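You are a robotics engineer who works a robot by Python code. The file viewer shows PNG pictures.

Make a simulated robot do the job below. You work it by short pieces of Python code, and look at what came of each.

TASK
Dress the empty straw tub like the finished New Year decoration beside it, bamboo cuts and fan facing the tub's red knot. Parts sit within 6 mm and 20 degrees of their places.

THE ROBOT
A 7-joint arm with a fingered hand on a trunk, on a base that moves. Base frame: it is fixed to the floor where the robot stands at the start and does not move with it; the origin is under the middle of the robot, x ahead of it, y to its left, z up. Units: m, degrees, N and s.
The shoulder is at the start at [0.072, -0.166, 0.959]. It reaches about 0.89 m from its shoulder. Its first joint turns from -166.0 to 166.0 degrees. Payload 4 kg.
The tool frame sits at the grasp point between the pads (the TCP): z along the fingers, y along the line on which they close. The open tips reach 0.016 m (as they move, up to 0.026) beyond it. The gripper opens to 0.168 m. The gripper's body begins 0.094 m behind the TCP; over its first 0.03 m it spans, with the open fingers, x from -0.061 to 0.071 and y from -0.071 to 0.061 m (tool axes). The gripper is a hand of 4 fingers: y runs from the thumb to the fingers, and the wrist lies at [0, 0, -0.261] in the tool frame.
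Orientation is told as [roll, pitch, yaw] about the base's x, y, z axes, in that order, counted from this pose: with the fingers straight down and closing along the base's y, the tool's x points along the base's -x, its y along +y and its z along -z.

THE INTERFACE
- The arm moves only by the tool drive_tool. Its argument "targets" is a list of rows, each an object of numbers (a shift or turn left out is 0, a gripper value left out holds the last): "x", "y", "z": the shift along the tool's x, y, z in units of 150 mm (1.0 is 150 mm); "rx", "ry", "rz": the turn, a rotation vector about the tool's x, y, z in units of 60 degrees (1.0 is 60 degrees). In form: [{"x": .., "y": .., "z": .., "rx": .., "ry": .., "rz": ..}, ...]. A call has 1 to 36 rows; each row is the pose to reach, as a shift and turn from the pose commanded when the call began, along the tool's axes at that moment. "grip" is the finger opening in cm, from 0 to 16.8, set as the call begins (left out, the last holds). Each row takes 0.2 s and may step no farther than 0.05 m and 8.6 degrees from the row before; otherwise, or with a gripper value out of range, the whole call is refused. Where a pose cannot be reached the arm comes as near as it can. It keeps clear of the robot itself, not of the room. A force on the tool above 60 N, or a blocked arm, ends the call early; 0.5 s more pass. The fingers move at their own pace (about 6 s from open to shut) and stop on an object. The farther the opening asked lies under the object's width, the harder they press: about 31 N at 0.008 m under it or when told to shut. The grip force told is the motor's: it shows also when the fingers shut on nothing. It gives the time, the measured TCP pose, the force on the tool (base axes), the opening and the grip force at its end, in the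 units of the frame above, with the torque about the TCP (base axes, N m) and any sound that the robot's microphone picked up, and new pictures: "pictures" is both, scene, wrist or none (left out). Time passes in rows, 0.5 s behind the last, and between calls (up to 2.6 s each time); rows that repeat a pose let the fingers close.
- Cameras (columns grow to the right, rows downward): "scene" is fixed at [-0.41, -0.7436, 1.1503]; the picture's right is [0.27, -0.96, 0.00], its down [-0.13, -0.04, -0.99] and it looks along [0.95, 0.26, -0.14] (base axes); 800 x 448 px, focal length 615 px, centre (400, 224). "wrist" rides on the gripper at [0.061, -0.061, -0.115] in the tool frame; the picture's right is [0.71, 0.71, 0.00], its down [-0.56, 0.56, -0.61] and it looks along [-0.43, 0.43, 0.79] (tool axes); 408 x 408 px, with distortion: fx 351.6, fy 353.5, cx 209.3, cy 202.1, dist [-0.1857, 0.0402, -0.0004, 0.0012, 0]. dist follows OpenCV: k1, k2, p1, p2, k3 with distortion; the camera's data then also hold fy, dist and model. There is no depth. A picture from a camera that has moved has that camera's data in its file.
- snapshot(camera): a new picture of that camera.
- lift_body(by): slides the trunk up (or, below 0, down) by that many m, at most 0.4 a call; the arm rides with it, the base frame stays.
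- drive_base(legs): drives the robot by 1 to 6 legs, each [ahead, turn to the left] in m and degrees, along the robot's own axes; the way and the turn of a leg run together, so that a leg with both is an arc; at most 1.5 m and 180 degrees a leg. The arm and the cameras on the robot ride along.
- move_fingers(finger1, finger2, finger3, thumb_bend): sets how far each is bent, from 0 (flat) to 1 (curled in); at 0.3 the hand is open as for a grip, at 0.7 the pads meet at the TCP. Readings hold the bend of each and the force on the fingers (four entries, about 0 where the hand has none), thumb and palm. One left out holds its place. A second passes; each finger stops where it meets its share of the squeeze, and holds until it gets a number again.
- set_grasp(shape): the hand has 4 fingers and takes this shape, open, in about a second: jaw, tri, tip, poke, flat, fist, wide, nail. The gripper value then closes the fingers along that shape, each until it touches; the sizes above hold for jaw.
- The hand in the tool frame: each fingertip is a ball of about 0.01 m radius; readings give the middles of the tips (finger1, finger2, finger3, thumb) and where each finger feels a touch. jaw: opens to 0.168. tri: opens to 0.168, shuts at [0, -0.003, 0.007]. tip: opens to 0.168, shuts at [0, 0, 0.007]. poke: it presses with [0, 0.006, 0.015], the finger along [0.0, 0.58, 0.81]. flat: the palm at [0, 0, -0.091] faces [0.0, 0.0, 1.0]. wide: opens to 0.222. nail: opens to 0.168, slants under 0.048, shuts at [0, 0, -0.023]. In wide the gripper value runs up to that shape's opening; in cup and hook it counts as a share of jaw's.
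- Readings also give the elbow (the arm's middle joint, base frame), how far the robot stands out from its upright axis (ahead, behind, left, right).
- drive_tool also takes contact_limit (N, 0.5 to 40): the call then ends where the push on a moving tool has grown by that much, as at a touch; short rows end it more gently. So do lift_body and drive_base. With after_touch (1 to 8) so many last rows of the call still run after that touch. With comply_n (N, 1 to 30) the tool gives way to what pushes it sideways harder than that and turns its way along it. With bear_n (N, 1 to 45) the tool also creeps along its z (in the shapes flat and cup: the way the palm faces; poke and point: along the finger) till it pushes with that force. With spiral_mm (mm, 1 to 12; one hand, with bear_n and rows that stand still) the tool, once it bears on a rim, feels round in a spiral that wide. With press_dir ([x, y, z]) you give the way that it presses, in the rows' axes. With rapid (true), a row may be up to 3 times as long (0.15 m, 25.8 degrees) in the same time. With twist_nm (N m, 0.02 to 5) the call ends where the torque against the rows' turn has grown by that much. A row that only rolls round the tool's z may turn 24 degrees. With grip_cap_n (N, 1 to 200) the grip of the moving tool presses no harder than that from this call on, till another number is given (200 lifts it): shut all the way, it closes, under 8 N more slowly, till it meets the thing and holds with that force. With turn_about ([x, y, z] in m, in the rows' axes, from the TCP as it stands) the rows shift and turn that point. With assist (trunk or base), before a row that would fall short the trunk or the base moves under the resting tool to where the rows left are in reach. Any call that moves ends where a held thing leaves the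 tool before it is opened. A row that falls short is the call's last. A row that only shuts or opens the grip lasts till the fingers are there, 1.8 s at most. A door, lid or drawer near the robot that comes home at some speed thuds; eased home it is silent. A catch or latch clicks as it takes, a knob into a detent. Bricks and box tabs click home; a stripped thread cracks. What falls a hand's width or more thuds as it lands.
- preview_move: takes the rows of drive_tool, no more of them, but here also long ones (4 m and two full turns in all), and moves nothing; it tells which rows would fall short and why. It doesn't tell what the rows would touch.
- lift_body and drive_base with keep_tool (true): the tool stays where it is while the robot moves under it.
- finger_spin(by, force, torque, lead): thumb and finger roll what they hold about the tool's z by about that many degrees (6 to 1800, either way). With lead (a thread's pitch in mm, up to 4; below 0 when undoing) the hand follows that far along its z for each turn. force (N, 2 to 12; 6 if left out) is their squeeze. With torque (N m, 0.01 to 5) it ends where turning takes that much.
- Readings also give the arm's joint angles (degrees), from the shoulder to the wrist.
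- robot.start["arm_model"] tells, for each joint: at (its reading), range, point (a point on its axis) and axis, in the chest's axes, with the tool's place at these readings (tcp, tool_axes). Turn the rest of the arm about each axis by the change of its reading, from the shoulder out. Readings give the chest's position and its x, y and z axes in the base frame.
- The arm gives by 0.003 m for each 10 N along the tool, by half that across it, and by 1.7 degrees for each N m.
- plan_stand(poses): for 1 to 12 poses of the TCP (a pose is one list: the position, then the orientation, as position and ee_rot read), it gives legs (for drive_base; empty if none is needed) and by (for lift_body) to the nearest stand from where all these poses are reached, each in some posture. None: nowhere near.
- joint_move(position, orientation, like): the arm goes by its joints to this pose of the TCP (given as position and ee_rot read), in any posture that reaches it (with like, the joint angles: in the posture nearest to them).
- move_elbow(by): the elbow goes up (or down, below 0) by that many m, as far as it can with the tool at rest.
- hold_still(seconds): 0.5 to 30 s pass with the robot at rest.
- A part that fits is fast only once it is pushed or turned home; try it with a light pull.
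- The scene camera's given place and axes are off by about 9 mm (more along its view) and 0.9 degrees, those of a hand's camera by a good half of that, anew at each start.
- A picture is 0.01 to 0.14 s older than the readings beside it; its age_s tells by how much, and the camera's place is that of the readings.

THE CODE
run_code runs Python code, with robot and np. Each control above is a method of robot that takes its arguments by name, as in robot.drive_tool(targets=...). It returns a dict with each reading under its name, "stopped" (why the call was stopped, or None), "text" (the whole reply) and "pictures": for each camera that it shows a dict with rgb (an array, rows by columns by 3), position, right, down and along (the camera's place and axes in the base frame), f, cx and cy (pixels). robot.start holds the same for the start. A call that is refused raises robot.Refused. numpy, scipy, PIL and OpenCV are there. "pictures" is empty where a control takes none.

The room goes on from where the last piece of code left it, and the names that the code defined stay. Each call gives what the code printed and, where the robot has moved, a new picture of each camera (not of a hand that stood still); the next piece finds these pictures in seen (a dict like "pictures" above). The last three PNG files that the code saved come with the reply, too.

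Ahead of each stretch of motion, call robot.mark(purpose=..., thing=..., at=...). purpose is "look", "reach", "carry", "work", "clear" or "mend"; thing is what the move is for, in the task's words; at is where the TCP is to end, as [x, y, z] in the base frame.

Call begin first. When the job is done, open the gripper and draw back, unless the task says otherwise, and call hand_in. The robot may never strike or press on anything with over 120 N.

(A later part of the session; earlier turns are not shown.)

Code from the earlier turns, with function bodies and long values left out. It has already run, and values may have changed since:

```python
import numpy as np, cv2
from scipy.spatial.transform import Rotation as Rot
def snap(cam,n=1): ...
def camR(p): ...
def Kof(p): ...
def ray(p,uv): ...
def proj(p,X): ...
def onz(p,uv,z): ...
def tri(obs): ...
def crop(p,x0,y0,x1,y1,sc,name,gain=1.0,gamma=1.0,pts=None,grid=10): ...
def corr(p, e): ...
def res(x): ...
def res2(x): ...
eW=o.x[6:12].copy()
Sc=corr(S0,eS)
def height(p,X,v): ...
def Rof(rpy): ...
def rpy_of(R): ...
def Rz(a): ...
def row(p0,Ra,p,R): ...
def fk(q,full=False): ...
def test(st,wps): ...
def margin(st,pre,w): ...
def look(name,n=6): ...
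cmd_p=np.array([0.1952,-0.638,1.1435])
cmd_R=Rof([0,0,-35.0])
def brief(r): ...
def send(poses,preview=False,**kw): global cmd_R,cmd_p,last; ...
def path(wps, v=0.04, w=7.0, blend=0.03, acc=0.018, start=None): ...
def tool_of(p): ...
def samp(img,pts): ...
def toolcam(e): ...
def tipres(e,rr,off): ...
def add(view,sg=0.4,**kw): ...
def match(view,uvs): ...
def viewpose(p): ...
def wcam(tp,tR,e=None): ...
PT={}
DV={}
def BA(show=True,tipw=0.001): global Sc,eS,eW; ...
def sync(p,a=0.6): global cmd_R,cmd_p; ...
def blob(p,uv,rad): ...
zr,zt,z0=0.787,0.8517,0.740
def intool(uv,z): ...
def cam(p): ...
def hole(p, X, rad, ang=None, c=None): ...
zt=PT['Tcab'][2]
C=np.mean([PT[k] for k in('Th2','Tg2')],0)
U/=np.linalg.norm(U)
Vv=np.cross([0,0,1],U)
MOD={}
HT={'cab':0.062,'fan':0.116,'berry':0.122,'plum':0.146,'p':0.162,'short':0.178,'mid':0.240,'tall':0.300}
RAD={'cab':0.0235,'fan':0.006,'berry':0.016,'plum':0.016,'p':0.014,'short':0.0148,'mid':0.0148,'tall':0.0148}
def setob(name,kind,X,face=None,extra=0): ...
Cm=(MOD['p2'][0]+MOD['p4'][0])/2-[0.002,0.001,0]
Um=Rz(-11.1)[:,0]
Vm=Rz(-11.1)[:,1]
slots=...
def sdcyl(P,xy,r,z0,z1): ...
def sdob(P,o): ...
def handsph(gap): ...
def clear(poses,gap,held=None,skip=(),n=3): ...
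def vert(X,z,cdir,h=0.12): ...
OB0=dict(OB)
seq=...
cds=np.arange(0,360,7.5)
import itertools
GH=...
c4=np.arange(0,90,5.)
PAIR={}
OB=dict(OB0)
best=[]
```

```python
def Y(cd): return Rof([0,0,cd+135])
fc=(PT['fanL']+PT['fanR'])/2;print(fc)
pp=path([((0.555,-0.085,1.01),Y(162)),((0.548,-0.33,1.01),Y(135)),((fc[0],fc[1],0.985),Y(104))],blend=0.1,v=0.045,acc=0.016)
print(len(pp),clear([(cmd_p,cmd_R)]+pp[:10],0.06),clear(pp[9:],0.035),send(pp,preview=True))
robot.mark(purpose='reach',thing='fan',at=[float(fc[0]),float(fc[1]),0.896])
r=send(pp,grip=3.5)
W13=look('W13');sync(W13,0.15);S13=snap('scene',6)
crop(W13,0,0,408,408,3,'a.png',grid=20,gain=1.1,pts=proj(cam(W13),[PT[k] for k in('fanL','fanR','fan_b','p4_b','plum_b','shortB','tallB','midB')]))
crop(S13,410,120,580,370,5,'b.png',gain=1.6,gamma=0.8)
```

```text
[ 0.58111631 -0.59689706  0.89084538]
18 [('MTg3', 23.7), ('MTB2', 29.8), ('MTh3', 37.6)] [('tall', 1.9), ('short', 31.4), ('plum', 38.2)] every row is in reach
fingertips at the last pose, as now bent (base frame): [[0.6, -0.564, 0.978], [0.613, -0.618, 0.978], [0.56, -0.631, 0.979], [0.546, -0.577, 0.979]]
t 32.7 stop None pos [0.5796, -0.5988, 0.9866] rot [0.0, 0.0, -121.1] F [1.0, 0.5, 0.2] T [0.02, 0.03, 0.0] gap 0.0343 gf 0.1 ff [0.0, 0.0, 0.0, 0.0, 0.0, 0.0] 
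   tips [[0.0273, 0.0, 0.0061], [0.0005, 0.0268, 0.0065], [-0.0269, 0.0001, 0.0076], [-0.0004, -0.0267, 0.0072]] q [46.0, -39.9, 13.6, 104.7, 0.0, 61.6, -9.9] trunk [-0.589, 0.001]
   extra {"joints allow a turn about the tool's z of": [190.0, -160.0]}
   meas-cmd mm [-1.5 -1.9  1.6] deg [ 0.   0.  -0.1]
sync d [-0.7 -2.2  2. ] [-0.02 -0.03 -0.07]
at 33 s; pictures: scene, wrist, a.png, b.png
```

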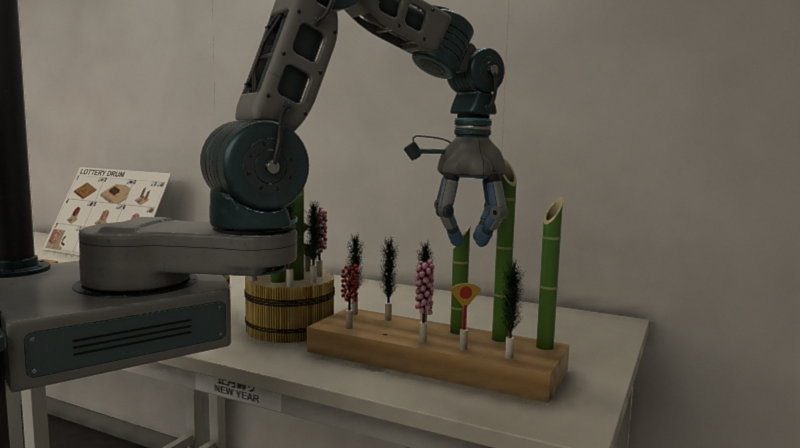

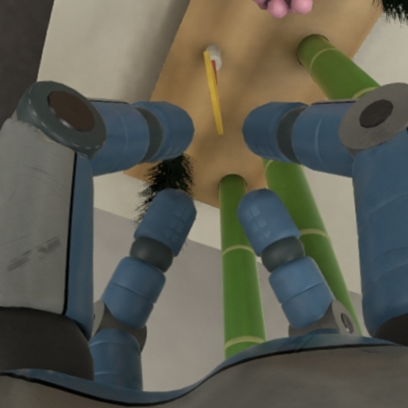

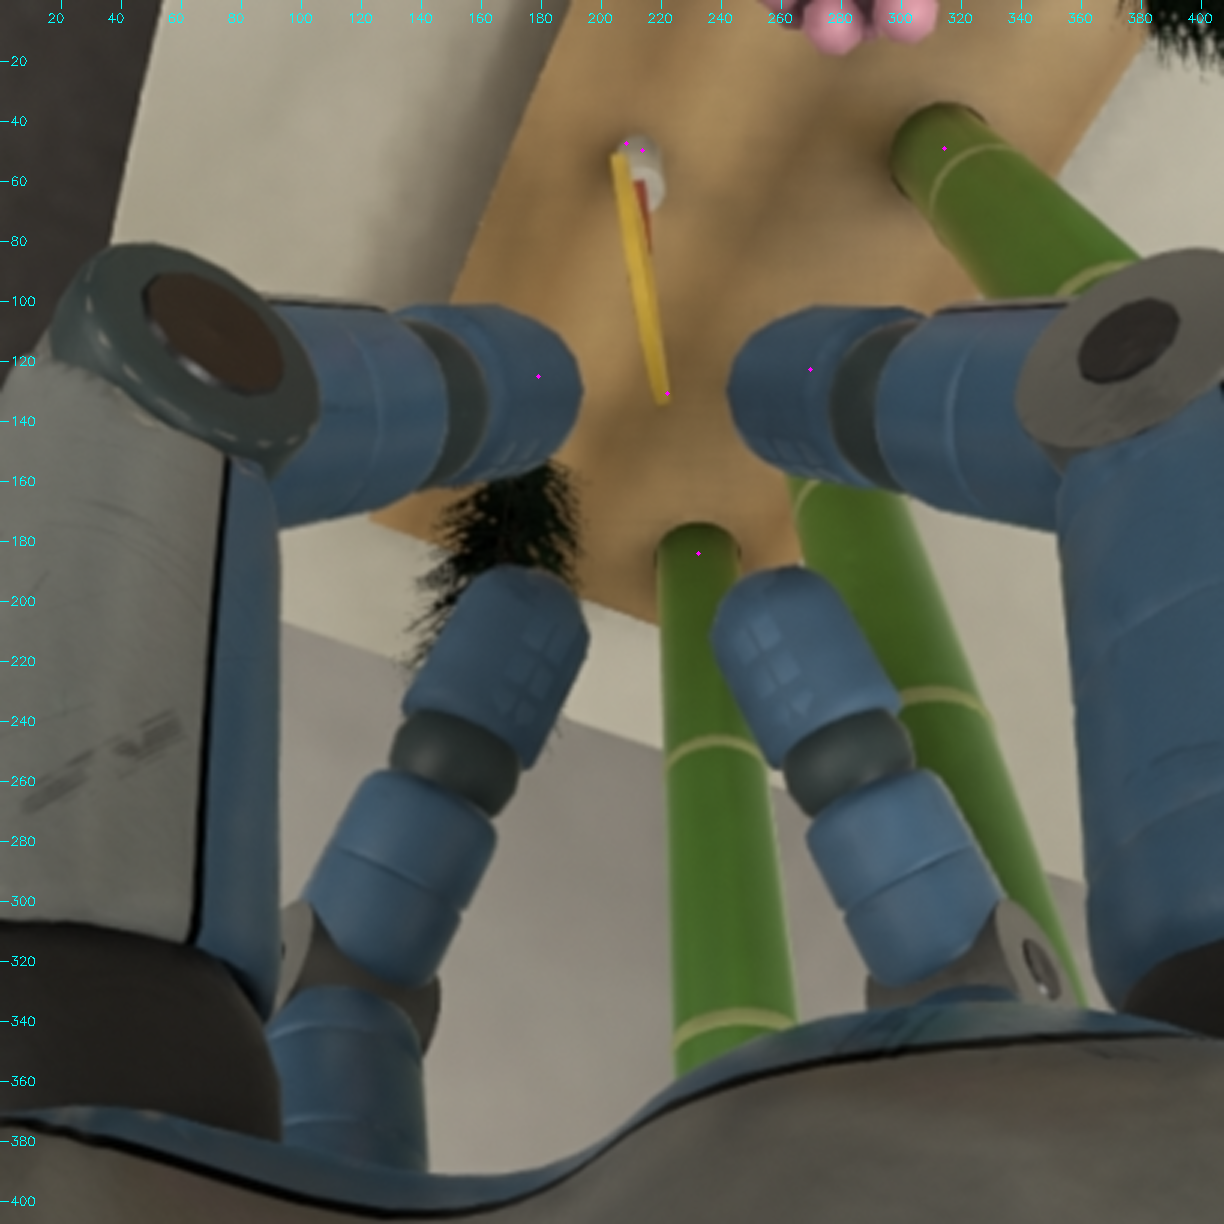

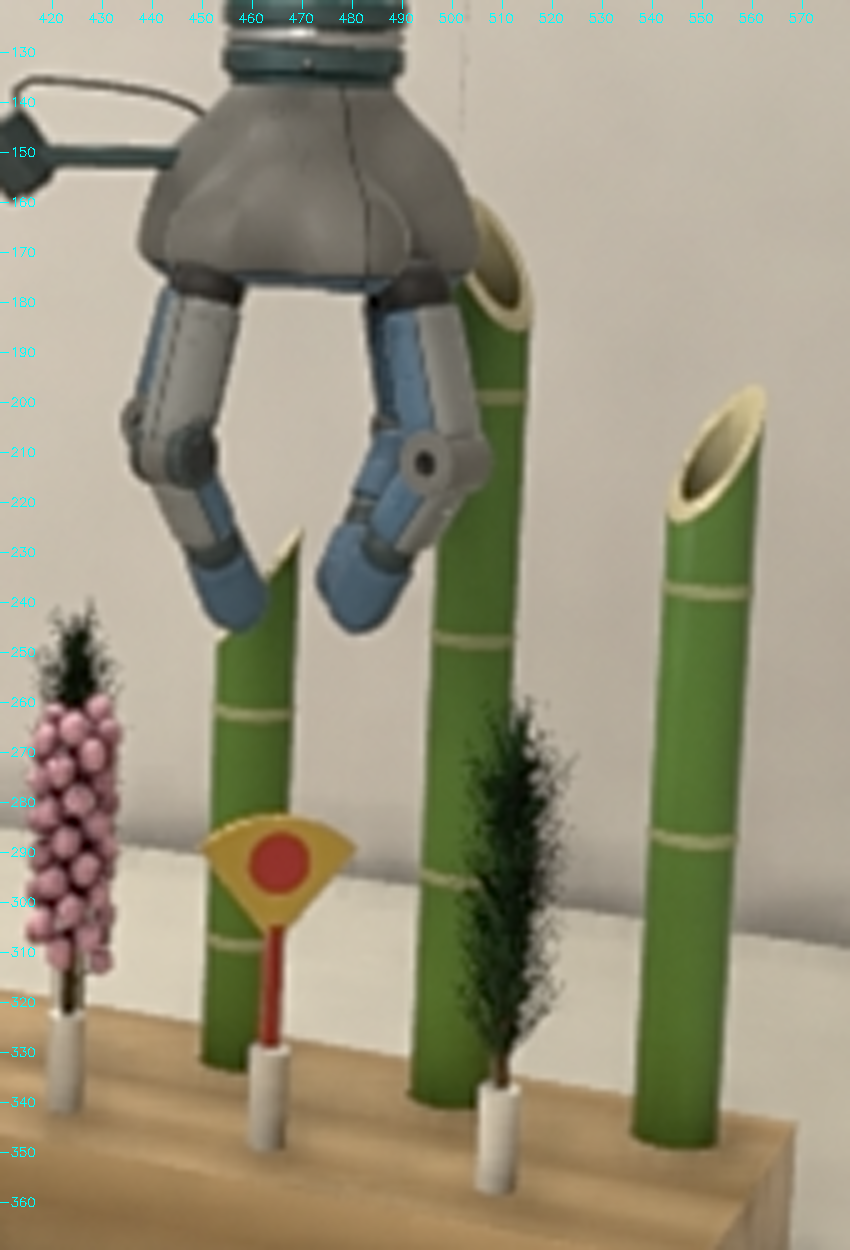

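```python
print(W13['position'],seen['wrist']['position'],W13['age_s'])
crop(W13,180,30,260,145,10,'a.png',grid=10,gain=1.2)
crop(W13,280,15,360,90,12,'b.png',grid=10,gain=1.3)
crop(W13,110,150,270,215,8,'c.png',grid=10,gain=1.3)
```

```text
[ 0.5602 -0.5153  1.1026] [ 0.5602 -0.5153  1.1026] 0.048
at 33 s; pictures: a.png, b.png, c.png
```

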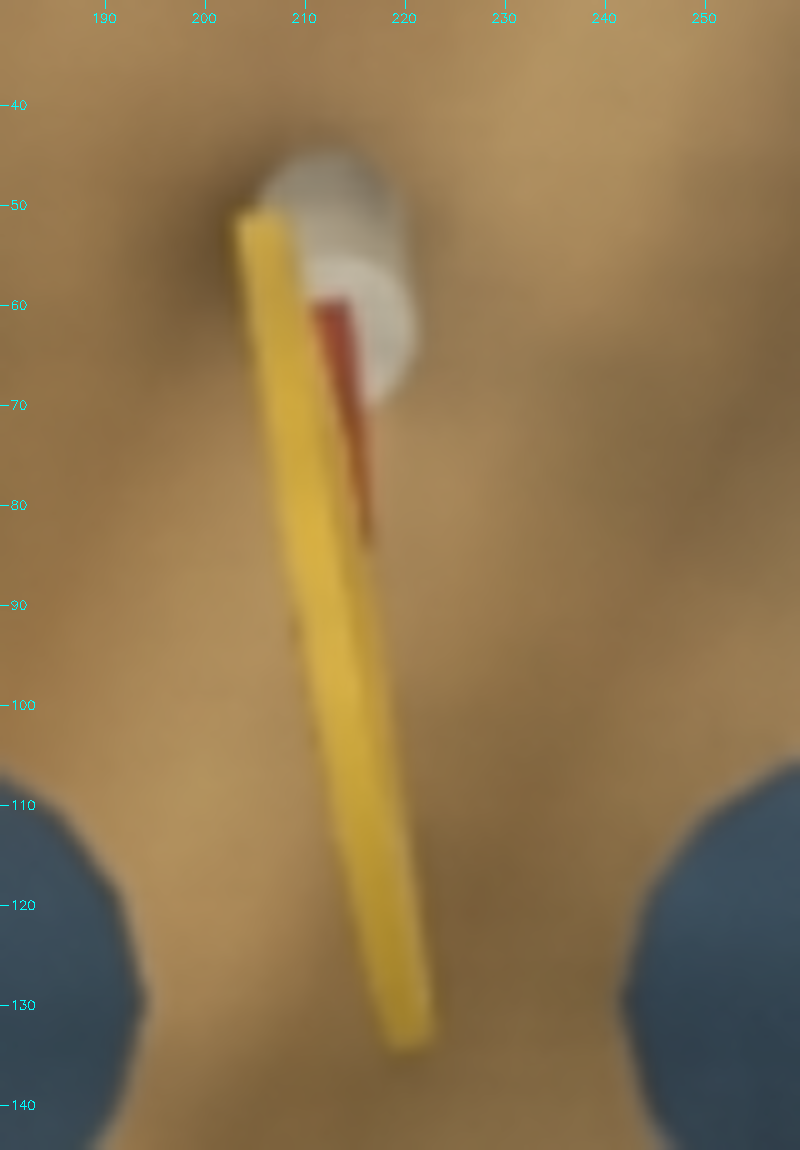

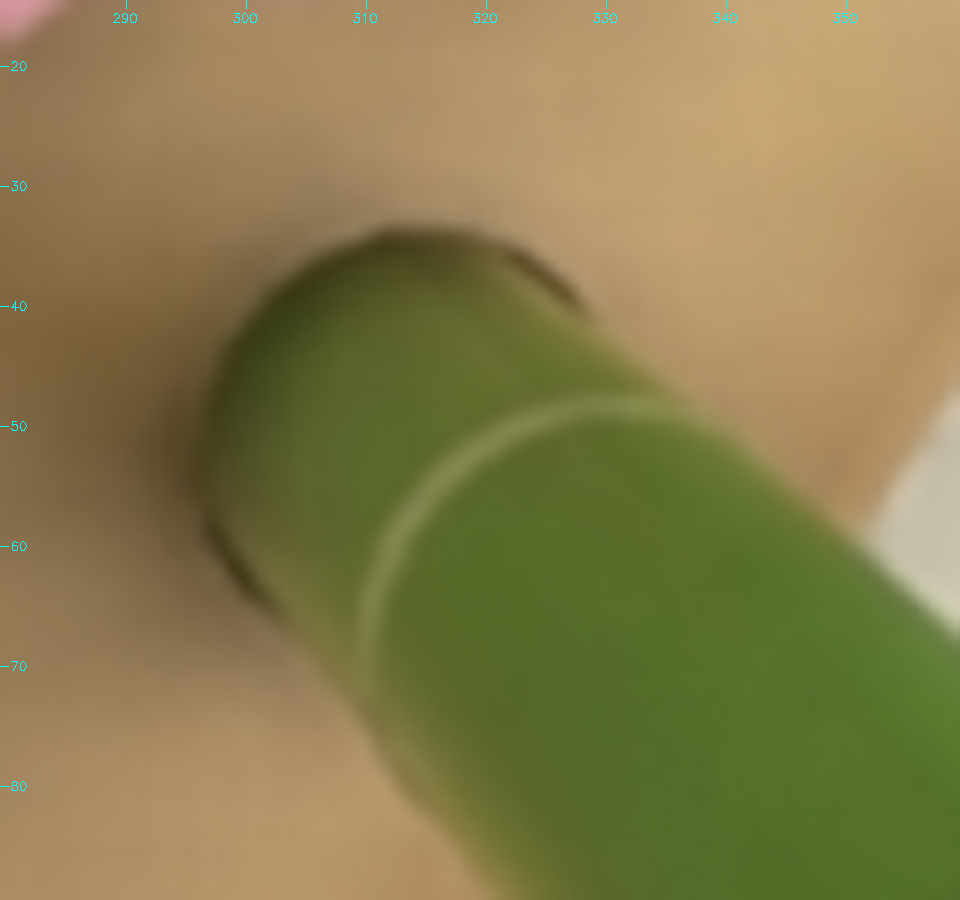

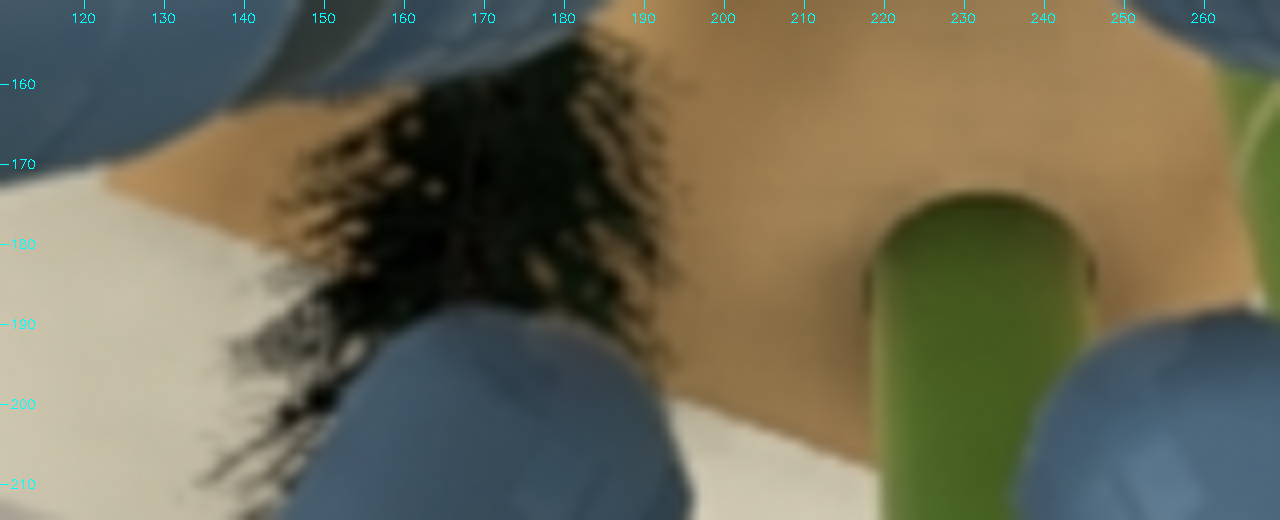

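```python
add('W13',0.4,fanL=(205.6,50.7),fanR=(220.6,134.5),fan_b=(212.2,51.4),fan_t=(213.2,63))
for k,ang in[('shortB',np.arange(70,240,7)),('midB',np.arange(20,200,7))]:
    X,rad,u,e=hole(W13,PT[k],0.0158,ang);print(k,X.round(4),rad,u,e);add('W13',0.4,**{k:u})
BA(show=False)
for k in sorted(PT):
    if k[0]=='T' or k.endswith('_b') or k[-1]=='B' or k in('fanL','fanR','fanD','fan_t'): print(k,PT[k].round(4))
print(cmd_p,rpy_of(cmd_R),viewpose(W13)[0]+DV['W13'][3:])
```

```text
shortB [ 0.6668 -0.5755  0.787 ] 0.016188398619544672 [313.6494278   51.87973117] 8.423683737665208e-05
midB [ 0.6366 -0.7331  0.787 ] 0.016037028784107368 [231.98389785 185.80809759] 0.0001243685280472029
cost 54.72265215175185 n 528 eS [-0.59  0.34 -1.33] [ 4.5  0.7 -7.4] eW [-0.1  -0.09 -0.14] [-3.   4.1  4.3] [ 0.01001935 -0.00049963]
W0 rms 0.36 worst knot [0.7 0.7] [ 0.02 -0.08 -0.05] [ 0.4 -0.4  0. ]
W1 rms 0.2 worst rKR [-0.3  0.4] [-0.02  0.04  0.06] [-0.3  0.3  0.5]
W10 rms 0.11 worst Tcab [-0.1  0.2] [-0.01  0.01  0.02] [ 0.1 -0.3 -0.1]
W11 rms 0.06 worst Tg2 [-0.1  0.1] [ 0.01 -0.   -0.02] [-0.  -0.1 -0.1]
W12 rms 0.02 worst TB2 [-0.  0.] [-0.    0.02 -0.  ] [-0.3 -0.1 -0.2]
W13 rms 0.17 worst fanR [-0.  -0.4] [ 0.02 -0.01 -0.  ] [ 0.2  1.5 -0.5]
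W2 rms 0.17 worst cabC [-0.1 -0.5] [0.04 0.05 0.01] [-0.6  0.1 -0.4]
W3 rms 0.2 worst cabC [-0.1 -0.5] [ 0.   -0.   -0.01] [-0.2 -0.1  0.2]
W4 rms 0.47 worst cabC [0.3 0.9] [ 0.01 -0.   -0.  ] [ 0.  -0.3  0. ]
W7 rms 0.04 worst cab_h [-0.  0.] [-0.01 -0.01 -0.  ] [ 0.2 -0.3  0.1]
W8 rms 0.52 worst rTL [-0.7  0.5] [-0.03 -0.04  0.01] [ 0.4 -0.3  0.2]
W9 rms 0.12 worst knot [-0.2  0.2] [ 0.02 -0.02 -0.  ] [0.  0.7 0.4]
S rms 0.21 worst rKR [-0.3  0.9]
TB1 [0.71   0.0073 0.8494]
TB2 [0.7473 0.0216 0.8494]
TB3 [0.7161 0.0467 0.8494]
Tcab [0.6462 0.0375 0.8493]
Tfan [0.6813 0.0321 0.8494]
Tg1 [0.6812 0.0804 0.8494]
Tg2 [0.7299 0.0897 0.8494]
Tg3 [0.7746 0.0615 0.8494]
Th1 [ 0.6668 -0.0138  0.8493]
Th2 [ 0.7099 -0.038   0.8494]
Th3 [ 0.7614 -0.0252  0.8494]
Tmp1 [ 0.6635 -0.1586  0.8494]
Tmp2 [ 0.7154 -0.148   0.8494]
berry_b [ 0.6228 -0.3763  0.7875]
cab_b [ 0.6085 -0.45    0.7874]
fanD [ 0.5793 -0.5982  0.8863]
fanL [ 0.5693 -0.5719  0.8918]
fanR [ 0.5919 -0.6228  0.891 ]
fan_b [ 0.5803 -0.5972  0.7875]
fan_t [ 0.5808 -0.5972  0.8218]
midB [ 0.6366 -0.731   0.7871]
p1_b [ 0.7087 -0.3574  0.7875]
p2_b [ 0.6939 -0.4309  0.7875]
p3_b [ 0.6801 -0.5044  0.7875]
p4_b [ 0.5656 -0.6761  0.7875]
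plum_b [ 0.5948 -0.5233  0.7874]
shortB [ 0.6667 -0.5736  0.7871]
tallB [ 0.6512 -0.652   0.7871]
[ 0.5810086  -0.59722488  0.98530546] [ 5.14081179e-03 -4.45739782e-06 -1.21010525e+02] [ 0.58125452 -0.5971859   0.98700464]
at 33 s; pictures: none, as the robot has not moved
```

```python
g=np.array([0.5804,-0.5974,0.894])
r=send(path([(g,Y(105))],v=0.018,acc=0.008))
W14=look('W14');S14=snap('scene',6)
crop(W14,100,50,340,290,5,'a.png',grid=20,gain=1.3,pts=proj(toolcam(eW),[[0,0,0.003],[0,0,0.072],[0,0,0.107]]))
crop(S14,400,180,560,370,6,'b.png',gain=1.6,gamma=0.8)
```

```text
t 34.7 stop None pos [0.58, -0.5983, 0.8931] rot [-0.1, 0.0, -120.1] F [-0.4, 1.1, -0.6] T [-0.01, 0.02, 0.0] gap 0.0343 gf 0.0 ff [0.1, 0.0, 0.0, 0.1, 0.0, 0.0] 
   tips [[0.0273, 0.0, 0.0061], [0.0005, 0.0268, 0.0065], [-0.0269, 0.0001, 0.0076], [-0.0004, -0.0267, 0.0072]] q [46.2, -40.1, 23.5, 111.4, 0.1, 45.3, -11.0] trunk [-0.589, 0.001]
   extra {"joints allow a turn about the tool's z of": [190.0, -160.0]}
   meas-cmd mm [-0.4 -0.9 -0.9] deg [ 0.05  0.09 -0.1 ]
at 35 s; pictures: scene, wrist, a.png, b.png
```

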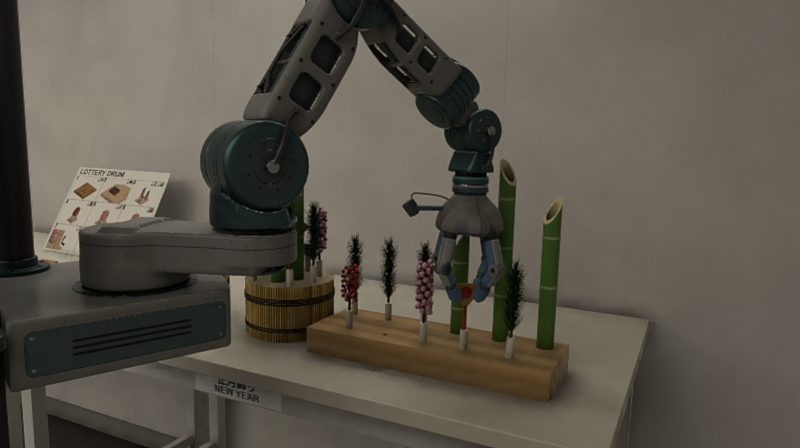

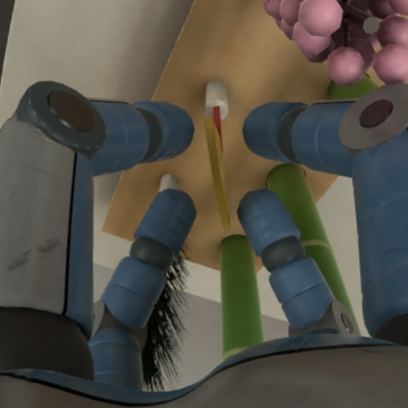

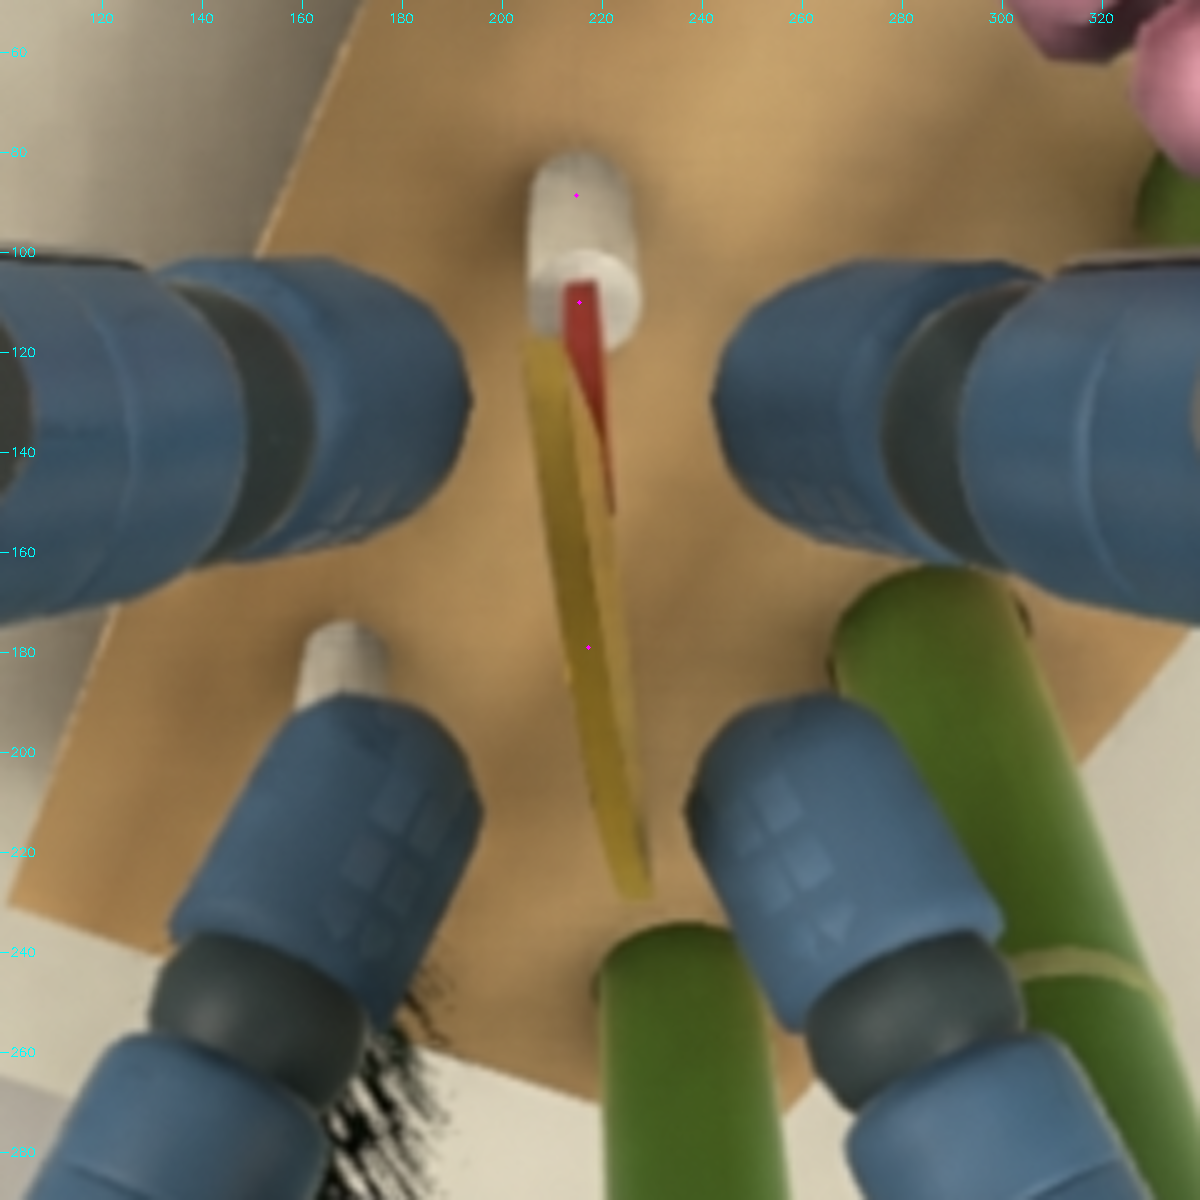

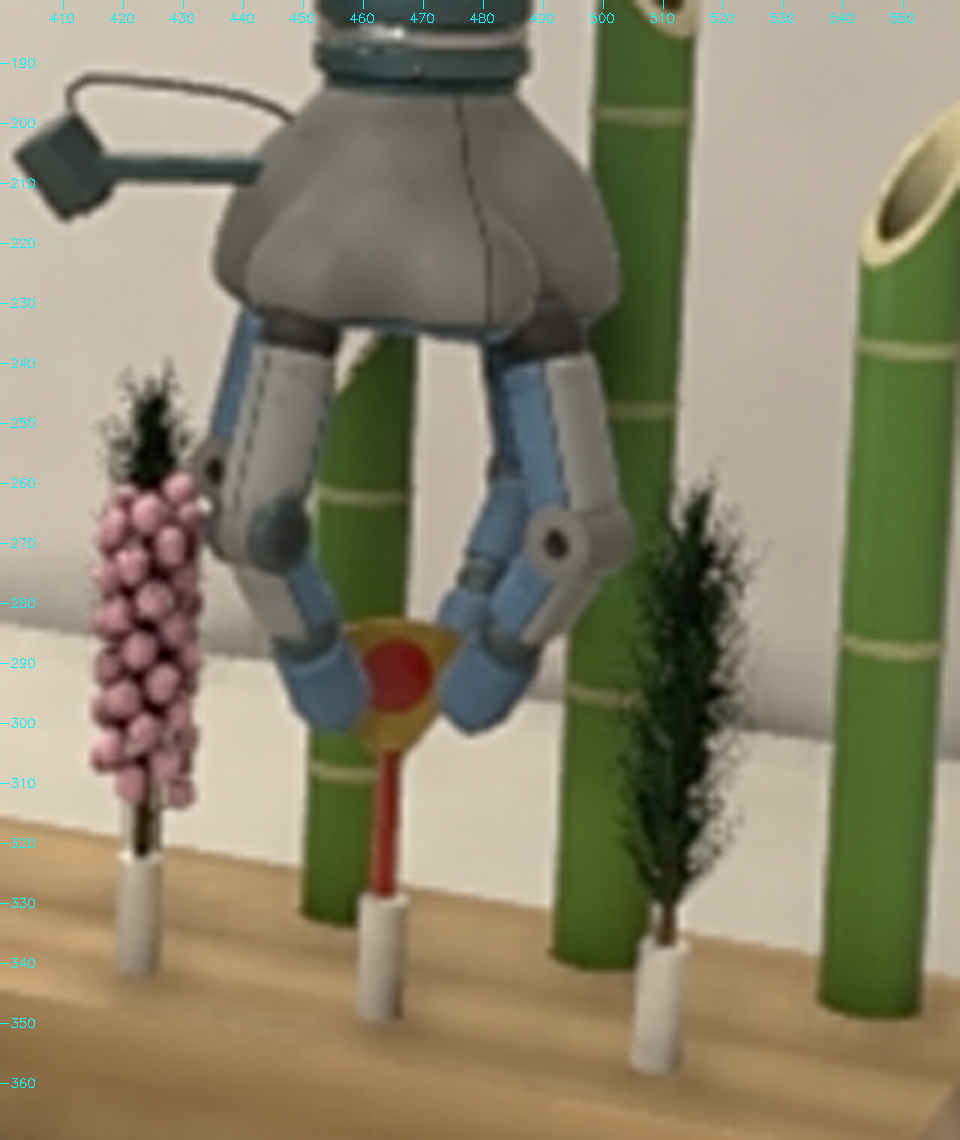

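```python
add('W14',0.4,fan_b=(215.6,89),fan_t=(216.5,110),fanL=(208.2,117),fanR=(226.8,229.3))
r=send([(g,Y(105))]*2,grip=0,grip_cap_n=12)
W15=look('W15');S15=snap('scene',6)
crop(W15,100,50,340,290,5,'a.png',grid=20,gain=1.3,pts=proj(toolcam(eW),[[0,0,0.003],[0,0,0.072],[0,0,0.107]]))
crop(S15,400,180,560,370,6,'b.png',gain=1.6,gamma=0.8)
```

```text
t 36.5 stop None pos [0.5804, -0.598, 0.8932] rot [-0.1, 0.0, -120.1] F [-0.1, 0.1, -0.6] T [-0.01, -0.01, -0.01] gap 0.006 gf 12.1 ff [13.2, 11.2, 11.0, 0.0, 14.5, 0.0] 
   tips [[0.0127, -0.0003, 0.007], [-0.0002, 0.0124, 0.0064], [-0.0117, -0.0003, 0.0059], [-0.0002, -0.0114, 0.006]] q [46.2, -40.2, 23.5, 111.3, 0.1, 45.3, -11.0] trunk [-0.589, 0.001]
   extra {'mean force': [0.08, 0.13, -0.01], 'touch': [[0.0081, -0.0035, 0.0072], [-0.0038, 0.007, 0.0059], [-0.0071, 0.0024, 0.006], [0.004, -0.0067, 0.0057]], "joints allow a turn about the tool's z of": [190.0, -160.0]}
   meas-cmd mm [ 0.  -0.6 -0.8] deg [ 0.05  0.09 -0.1 ]
at 37 s; pictures: scene, wrist, a.png, b.png
```

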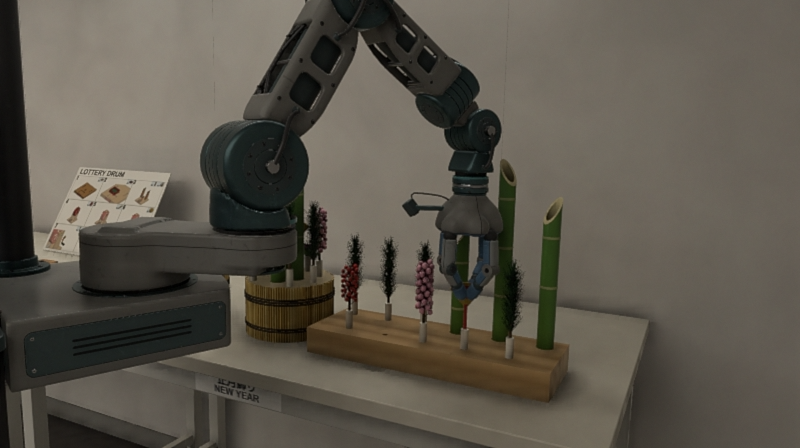

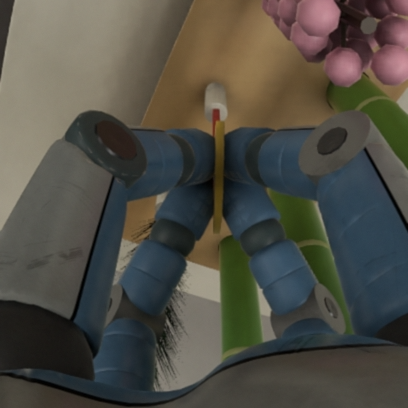

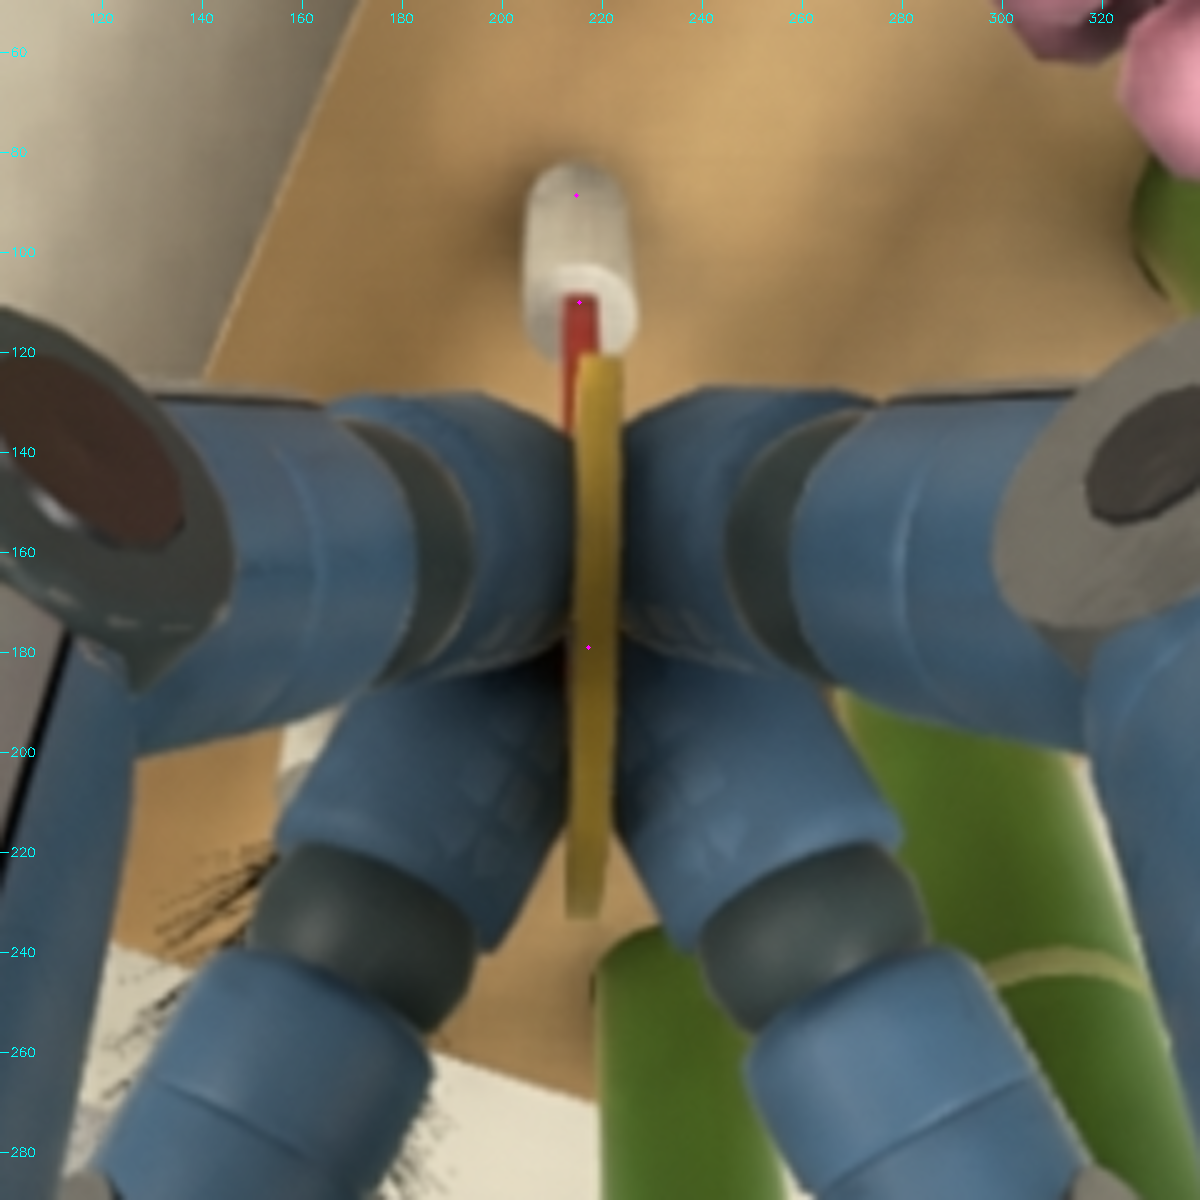

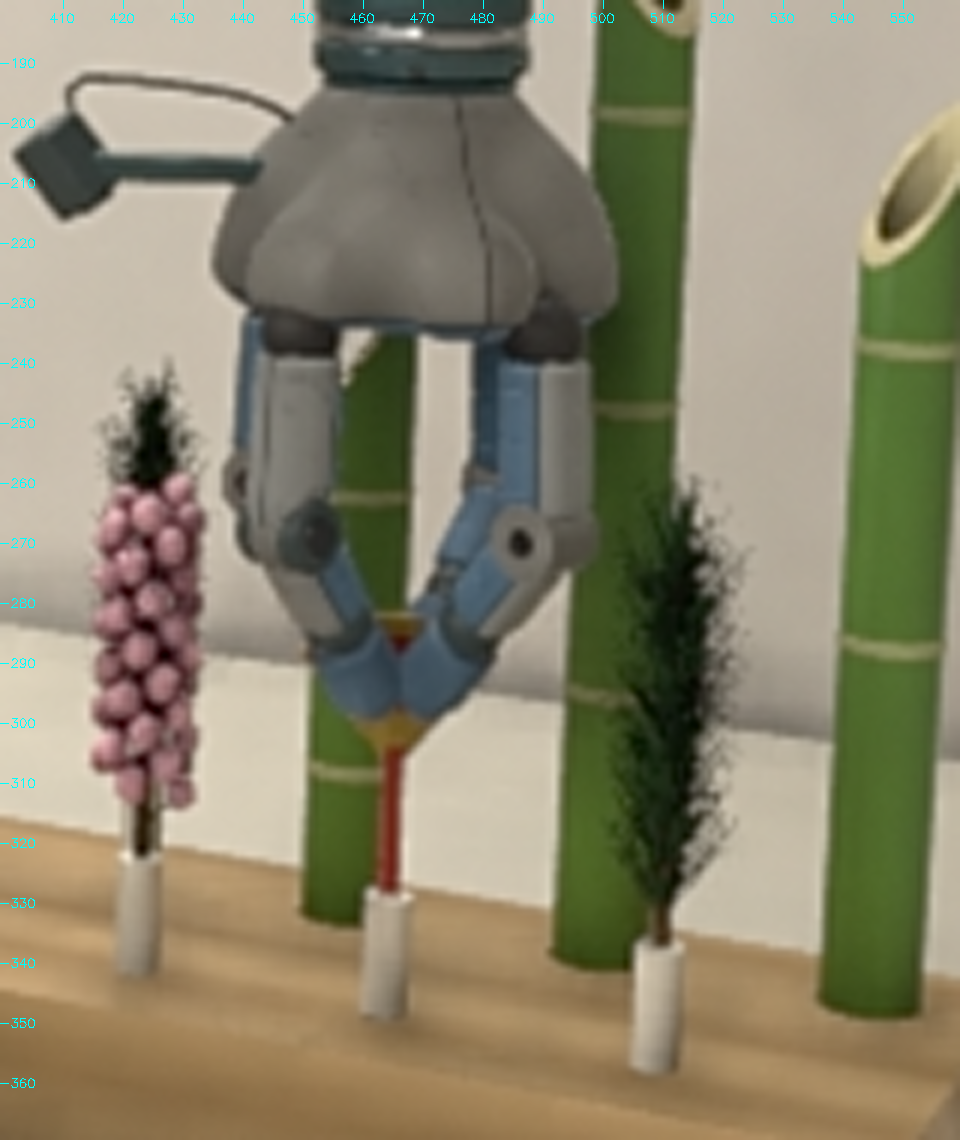

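```python
OB.pop('fan')
H=PT['Tfan'].copy()
pp=path([(g+[0,0,0.095],Y(105)),((0.548,-0.50,1.03),Y(103)),((0.552,-0.12,1.06),Y(92)),((H[0],H[1],1.06),Y(81)),((H[0],H[1],zt+0.145+0.02),Y(81))],blend=[0.04,0.08,0.09,0.04],v=0.04,acc=0.012)
print(len(pp),clear([(cmd_p,cmd_R)]+pp,0.008,held=[(0,0.145,0.007)],n=5),send(pp,preview=True))
print(np.array([p for p,R in pp[:5]]))
```

```text
24 [('cab', -0.2), ('plum', 3.6), ('p4', 9.4), ('tall', 12.1), ('tub', 15.0)] every row is in reach
fingertips at the last pose, as now bent (base frame): [[0.691, 0.039, 1.006], [0.688, 0.022, 1.007], [0.671, 0.025, 1.008], [0.675, 0.04, 1.007]]
[[ 0.5804     -0.5974      0.90203268]
 [ 0.5804     -0.5974      0.9215406 ]
 [ 0.58035171 -0.59725484  0.95252046]
 [ 0.57623003 -0.58486434  0.98762202]
 [ 0.56601865 -0.55416717  1.00719863]]
at 37 s; pictures: scene, wrist
```

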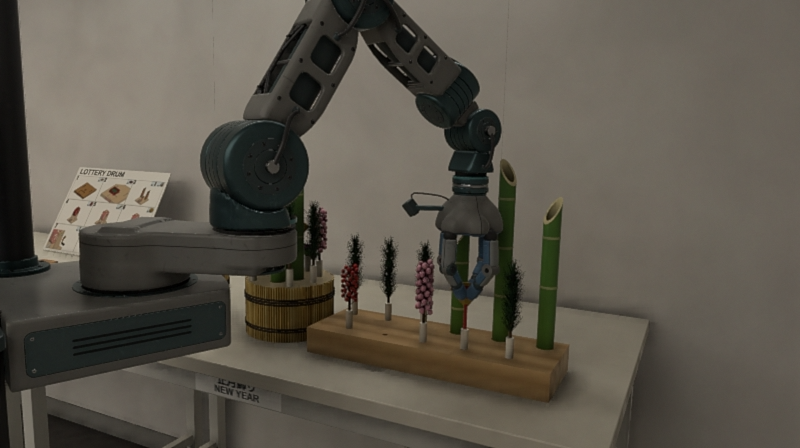

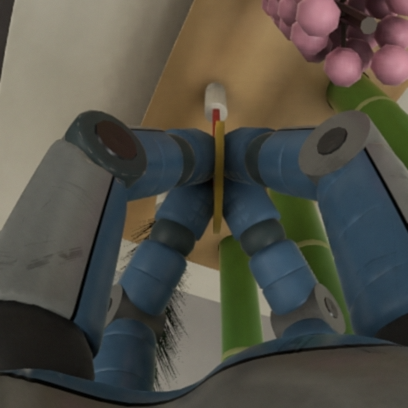

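```python
pp=path([(g+[0,0,0.105],Y(105)),((0.545,-0.50,1.04),Y(103)),((0.552,-0.12,1.075),Y(92)),((H[0],H[1],1.085),Y(81)),((H[0],H[1],zt+0.145+0.025),Y(81))],blend=[0.04,0.08,0.09,0.035],v=0.04,acc=0.012)
cl=clear([(cmd_p,cmd_R)]+pp,0.008,held=[(0,0.145,0.007)],n=5);print(len(pp),cl)
assert cl[0][1]>2
robot.mark(purpose='carry',thing='fan to its hole behind the cabbage',at=[float(H[0]),float(H[1]),float(zt+0.105)])
r=send(pp)
W16=look('W16')
crop(W16,0,0,408,408,3,'a.png',grid=20,gain=1.1,pts=proj(cam(W16),[PT[k] for k in slots]))
crop(W16,175,30,255,125,12,'b.png',grid=10,gain=1.1,pts=proj(toolcam(eW),[[0,0,0.139],[0,0,0.071],[0,0,0.105]]))
```

```text
24 [('plum', 3.6), ('cab', 4.2), ('p4', 9.4), ('tall', 12.1), ('tub', 20.0)]
t 41.8 stop None pos [0.6823, 0.0316, 1.0176] rot [0.2, 0.0, -143.9] F [-0.5, -0.5, 0.8] T [-0.01, 0.02, 0.0] gap 0.0056 gf 12.1 ff [13.2, 10.8, 11.0, 0.1, 14.4, 0.0] 
   tips [[0.0127, -0.0003, 0.007], [-0.0002, 0.0124, 0.0064], [-0.0117, -0.0003, 0.0059], [-0.0002, -0.0114, 0.006]] q [-20.9, -61.8, 10.3, 102.3, 0.4, 67.4, 101.4] trunk [-0.589, 0.001]
   extra {'touch': [[0.0066, -0.004, 0.0058], [-0.0034, 0.0073, 0.0048], [-0.0072, 0.0027, 0.006], [0.0025, -0.0056, 0.0062]], "joints allow a turn about the tool's z of": [70.0, -270.0]}
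   meas-cmd mm [ 1.  -0.5 -1.6] deg [-0.16 -0.12  0.1 ]
at 42 s; pictures: scene, wrist, a.png, b.png
```

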